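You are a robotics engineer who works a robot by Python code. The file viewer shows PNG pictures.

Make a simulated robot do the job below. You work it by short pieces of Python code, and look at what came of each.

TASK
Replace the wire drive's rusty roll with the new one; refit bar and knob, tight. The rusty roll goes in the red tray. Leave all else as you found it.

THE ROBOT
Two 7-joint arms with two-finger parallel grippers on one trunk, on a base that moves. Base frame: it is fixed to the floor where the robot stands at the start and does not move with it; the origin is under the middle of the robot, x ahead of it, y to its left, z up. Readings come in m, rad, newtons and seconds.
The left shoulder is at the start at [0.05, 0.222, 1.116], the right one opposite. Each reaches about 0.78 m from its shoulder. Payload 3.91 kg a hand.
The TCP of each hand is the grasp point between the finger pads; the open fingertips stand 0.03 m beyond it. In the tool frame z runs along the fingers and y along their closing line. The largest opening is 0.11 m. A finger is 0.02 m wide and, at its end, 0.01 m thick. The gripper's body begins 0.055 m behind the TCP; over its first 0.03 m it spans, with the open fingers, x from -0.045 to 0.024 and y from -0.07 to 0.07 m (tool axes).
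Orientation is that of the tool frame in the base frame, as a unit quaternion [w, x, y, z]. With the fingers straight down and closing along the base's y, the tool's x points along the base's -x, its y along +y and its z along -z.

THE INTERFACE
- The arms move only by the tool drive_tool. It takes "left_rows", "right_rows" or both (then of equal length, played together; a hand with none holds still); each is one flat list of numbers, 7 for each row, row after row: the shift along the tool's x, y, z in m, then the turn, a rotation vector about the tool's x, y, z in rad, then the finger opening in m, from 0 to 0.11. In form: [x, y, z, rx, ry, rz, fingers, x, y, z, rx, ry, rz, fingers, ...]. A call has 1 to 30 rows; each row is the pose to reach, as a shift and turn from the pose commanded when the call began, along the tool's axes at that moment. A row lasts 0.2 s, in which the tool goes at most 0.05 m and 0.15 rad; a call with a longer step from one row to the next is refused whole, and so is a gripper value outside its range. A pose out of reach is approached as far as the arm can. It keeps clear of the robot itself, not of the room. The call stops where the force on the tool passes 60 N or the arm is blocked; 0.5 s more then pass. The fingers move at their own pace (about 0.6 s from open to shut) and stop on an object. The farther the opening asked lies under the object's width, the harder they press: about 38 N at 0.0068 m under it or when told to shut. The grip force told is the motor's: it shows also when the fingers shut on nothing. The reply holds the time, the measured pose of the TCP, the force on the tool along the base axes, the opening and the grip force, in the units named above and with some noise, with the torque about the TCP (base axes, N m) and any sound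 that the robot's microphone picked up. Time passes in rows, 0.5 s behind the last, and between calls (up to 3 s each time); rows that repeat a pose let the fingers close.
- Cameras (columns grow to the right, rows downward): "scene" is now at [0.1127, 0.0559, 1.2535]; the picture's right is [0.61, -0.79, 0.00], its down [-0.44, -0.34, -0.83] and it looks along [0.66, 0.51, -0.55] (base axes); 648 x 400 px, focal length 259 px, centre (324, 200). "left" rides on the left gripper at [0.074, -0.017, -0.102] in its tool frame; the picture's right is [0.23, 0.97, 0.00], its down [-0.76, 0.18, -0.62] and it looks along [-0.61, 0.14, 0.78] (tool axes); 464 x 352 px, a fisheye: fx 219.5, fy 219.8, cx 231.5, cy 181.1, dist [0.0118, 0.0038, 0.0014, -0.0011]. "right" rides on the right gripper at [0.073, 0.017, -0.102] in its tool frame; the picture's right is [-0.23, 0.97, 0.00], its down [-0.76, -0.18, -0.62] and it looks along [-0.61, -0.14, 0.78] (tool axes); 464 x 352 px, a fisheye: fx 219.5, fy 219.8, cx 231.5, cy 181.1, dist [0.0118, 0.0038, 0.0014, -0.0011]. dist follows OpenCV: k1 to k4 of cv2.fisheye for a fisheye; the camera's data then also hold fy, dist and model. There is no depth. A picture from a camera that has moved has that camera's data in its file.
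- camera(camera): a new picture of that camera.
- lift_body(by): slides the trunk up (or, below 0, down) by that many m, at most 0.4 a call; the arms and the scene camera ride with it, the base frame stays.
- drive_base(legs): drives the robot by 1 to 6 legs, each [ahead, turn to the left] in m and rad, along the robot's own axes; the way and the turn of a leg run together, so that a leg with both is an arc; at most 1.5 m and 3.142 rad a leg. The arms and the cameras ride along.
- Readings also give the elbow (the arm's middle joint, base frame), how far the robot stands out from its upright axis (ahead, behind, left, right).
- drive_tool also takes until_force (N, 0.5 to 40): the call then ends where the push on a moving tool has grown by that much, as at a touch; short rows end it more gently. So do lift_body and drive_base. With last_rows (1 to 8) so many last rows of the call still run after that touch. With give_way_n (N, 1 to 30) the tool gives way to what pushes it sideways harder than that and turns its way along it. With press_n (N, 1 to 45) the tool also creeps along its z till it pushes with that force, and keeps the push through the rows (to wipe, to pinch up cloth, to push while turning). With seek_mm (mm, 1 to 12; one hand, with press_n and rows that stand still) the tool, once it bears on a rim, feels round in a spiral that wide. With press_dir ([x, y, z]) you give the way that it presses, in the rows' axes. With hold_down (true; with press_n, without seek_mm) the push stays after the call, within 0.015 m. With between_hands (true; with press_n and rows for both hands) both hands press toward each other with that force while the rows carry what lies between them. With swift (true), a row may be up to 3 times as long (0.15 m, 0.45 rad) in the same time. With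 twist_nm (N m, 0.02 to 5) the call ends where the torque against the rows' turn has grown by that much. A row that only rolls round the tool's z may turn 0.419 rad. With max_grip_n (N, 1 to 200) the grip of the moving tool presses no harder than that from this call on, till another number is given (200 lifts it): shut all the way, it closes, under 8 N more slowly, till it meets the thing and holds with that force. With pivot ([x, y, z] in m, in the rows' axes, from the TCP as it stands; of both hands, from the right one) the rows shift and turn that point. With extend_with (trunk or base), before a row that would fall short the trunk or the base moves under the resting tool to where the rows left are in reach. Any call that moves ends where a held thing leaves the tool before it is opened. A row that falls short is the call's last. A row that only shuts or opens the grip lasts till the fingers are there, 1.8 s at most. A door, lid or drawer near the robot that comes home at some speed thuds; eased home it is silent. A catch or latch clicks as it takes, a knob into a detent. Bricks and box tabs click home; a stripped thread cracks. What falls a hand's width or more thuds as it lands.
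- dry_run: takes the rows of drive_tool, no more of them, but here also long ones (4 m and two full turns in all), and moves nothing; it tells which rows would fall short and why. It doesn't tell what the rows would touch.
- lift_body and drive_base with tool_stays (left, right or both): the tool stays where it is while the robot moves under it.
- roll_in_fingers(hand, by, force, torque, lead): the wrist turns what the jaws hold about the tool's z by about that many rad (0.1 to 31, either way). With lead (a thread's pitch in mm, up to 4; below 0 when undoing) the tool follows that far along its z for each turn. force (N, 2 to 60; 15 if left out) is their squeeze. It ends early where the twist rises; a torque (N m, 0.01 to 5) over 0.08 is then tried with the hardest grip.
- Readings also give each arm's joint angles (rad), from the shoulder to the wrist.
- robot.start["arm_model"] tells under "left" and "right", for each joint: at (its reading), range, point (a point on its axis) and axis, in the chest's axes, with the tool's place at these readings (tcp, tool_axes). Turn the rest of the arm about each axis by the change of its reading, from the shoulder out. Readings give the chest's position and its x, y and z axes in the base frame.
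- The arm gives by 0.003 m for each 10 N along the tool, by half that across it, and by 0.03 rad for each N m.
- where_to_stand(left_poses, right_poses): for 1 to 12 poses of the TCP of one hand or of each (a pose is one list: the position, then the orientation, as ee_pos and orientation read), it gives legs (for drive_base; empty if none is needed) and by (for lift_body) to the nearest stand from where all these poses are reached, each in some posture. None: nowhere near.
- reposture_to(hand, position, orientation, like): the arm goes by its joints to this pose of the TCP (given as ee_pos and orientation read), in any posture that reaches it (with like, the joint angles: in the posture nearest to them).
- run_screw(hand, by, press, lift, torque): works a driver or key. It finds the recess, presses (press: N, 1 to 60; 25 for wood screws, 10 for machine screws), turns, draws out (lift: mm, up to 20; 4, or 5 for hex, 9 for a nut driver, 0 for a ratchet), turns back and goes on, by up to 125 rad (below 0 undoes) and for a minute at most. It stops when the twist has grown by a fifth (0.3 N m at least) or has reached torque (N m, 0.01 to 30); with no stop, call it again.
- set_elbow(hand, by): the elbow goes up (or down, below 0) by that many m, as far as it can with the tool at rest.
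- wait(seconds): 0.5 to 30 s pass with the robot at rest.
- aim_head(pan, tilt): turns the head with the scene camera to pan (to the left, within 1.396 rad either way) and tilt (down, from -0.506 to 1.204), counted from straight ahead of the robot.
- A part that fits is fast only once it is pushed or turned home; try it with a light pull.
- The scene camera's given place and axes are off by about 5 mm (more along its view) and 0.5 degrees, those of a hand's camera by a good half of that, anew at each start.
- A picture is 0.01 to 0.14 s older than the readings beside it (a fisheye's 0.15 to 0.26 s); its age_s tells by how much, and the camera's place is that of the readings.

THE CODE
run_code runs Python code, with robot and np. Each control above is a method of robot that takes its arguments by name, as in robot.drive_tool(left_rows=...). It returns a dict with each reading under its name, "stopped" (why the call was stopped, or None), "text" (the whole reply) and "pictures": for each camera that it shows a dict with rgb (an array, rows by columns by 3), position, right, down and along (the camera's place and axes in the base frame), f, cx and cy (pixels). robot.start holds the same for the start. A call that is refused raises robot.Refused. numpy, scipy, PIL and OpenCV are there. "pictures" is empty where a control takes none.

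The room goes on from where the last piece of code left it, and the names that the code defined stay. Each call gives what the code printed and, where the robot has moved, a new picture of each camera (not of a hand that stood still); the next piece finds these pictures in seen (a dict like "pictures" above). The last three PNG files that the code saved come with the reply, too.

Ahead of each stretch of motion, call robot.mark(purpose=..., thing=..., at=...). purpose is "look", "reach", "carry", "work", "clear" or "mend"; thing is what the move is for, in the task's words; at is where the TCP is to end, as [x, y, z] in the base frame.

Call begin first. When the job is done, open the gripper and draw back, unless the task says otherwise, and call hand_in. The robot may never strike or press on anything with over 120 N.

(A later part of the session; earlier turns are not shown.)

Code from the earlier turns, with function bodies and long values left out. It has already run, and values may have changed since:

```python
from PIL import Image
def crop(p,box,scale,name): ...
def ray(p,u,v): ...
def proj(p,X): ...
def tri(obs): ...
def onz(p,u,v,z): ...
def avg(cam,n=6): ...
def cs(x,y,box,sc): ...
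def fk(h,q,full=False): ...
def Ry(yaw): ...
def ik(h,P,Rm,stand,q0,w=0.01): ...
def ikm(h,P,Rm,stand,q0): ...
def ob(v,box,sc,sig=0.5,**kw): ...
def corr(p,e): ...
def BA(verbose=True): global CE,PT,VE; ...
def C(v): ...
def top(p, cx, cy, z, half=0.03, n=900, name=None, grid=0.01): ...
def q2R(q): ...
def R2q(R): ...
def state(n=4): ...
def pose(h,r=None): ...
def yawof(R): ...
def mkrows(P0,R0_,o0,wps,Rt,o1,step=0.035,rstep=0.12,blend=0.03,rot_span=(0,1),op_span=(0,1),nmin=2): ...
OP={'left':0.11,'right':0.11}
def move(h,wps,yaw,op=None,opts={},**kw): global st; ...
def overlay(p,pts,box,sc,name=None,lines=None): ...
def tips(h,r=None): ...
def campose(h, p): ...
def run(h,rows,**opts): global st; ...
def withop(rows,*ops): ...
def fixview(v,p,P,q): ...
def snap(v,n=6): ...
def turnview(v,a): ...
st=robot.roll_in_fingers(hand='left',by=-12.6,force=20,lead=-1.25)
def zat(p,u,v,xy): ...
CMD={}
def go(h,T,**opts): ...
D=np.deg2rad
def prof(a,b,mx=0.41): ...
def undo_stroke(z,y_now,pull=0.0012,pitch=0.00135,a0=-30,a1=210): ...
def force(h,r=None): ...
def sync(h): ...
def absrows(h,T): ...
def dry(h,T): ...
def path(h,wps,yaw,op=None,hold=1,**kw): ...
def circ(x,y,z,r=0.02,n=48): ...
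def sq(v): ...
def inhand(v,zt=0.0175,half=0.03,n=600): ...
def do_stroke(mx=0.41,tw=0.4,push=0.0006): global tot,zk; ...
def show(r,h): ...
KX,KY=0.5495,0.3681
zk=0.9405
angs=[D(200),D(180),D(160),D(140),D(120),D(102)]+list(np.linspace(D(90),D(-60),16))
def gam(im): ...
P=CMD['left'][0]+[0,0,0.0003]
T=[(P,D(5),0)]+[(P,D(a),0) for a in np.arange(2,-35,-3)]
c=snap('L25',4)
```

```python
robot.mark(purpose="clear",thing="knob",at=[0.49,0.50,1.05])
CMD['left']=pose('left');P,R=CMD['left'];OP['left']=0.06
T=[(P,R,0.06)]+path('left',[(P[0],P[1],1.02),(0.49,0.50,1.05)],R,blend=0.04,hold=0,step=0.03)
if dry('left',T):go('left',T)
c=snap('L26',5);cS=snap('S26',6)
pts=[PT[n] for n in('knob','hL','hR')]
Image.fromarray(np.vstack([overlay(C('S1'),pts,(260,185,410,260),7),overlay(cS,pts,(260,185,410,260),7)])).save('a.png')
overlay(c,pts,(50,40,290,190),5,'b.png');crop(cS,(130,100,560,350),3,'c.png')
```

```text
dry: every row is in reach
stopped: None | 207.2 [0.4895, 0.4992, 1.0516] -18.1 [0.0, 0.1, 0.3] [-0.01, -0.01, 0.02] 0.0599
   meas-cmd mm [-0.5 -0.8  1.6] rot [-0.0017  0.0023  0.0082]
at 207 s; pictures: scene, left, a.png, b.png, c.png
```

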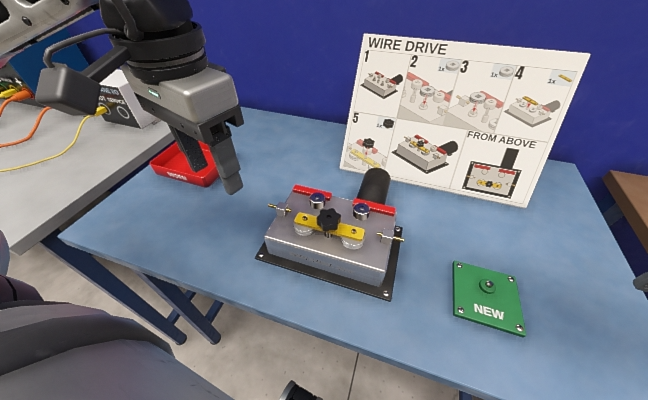

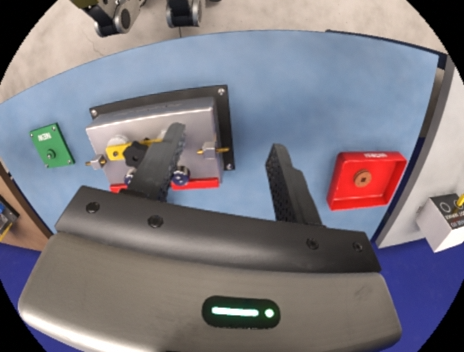

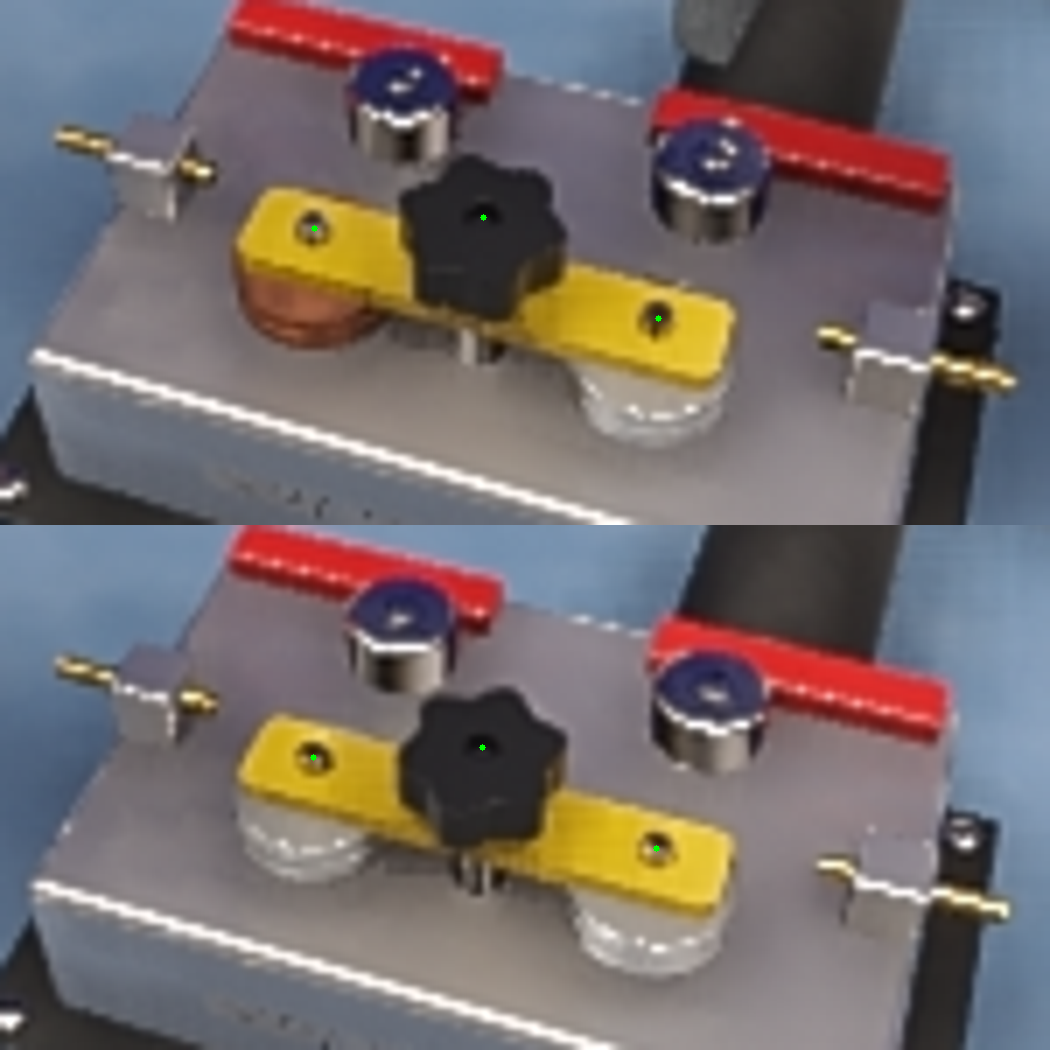

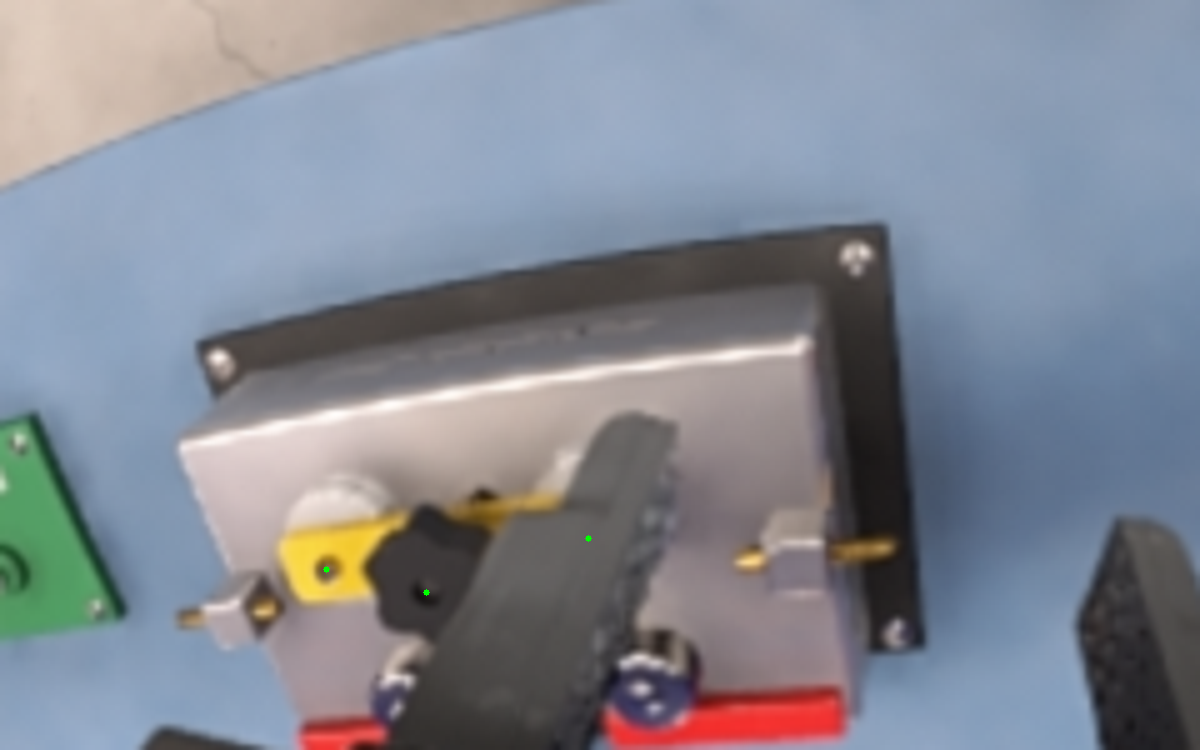

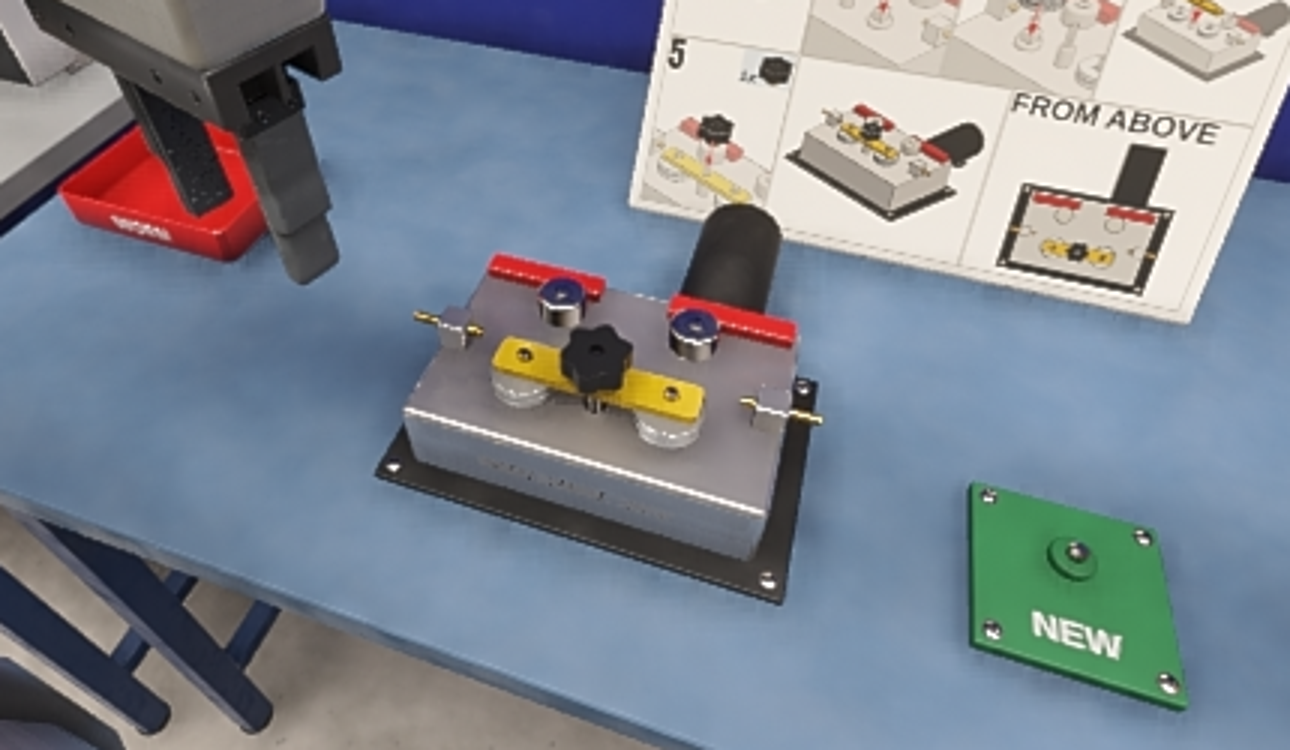

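Request:
hand_in()

```text
Handed in.
```

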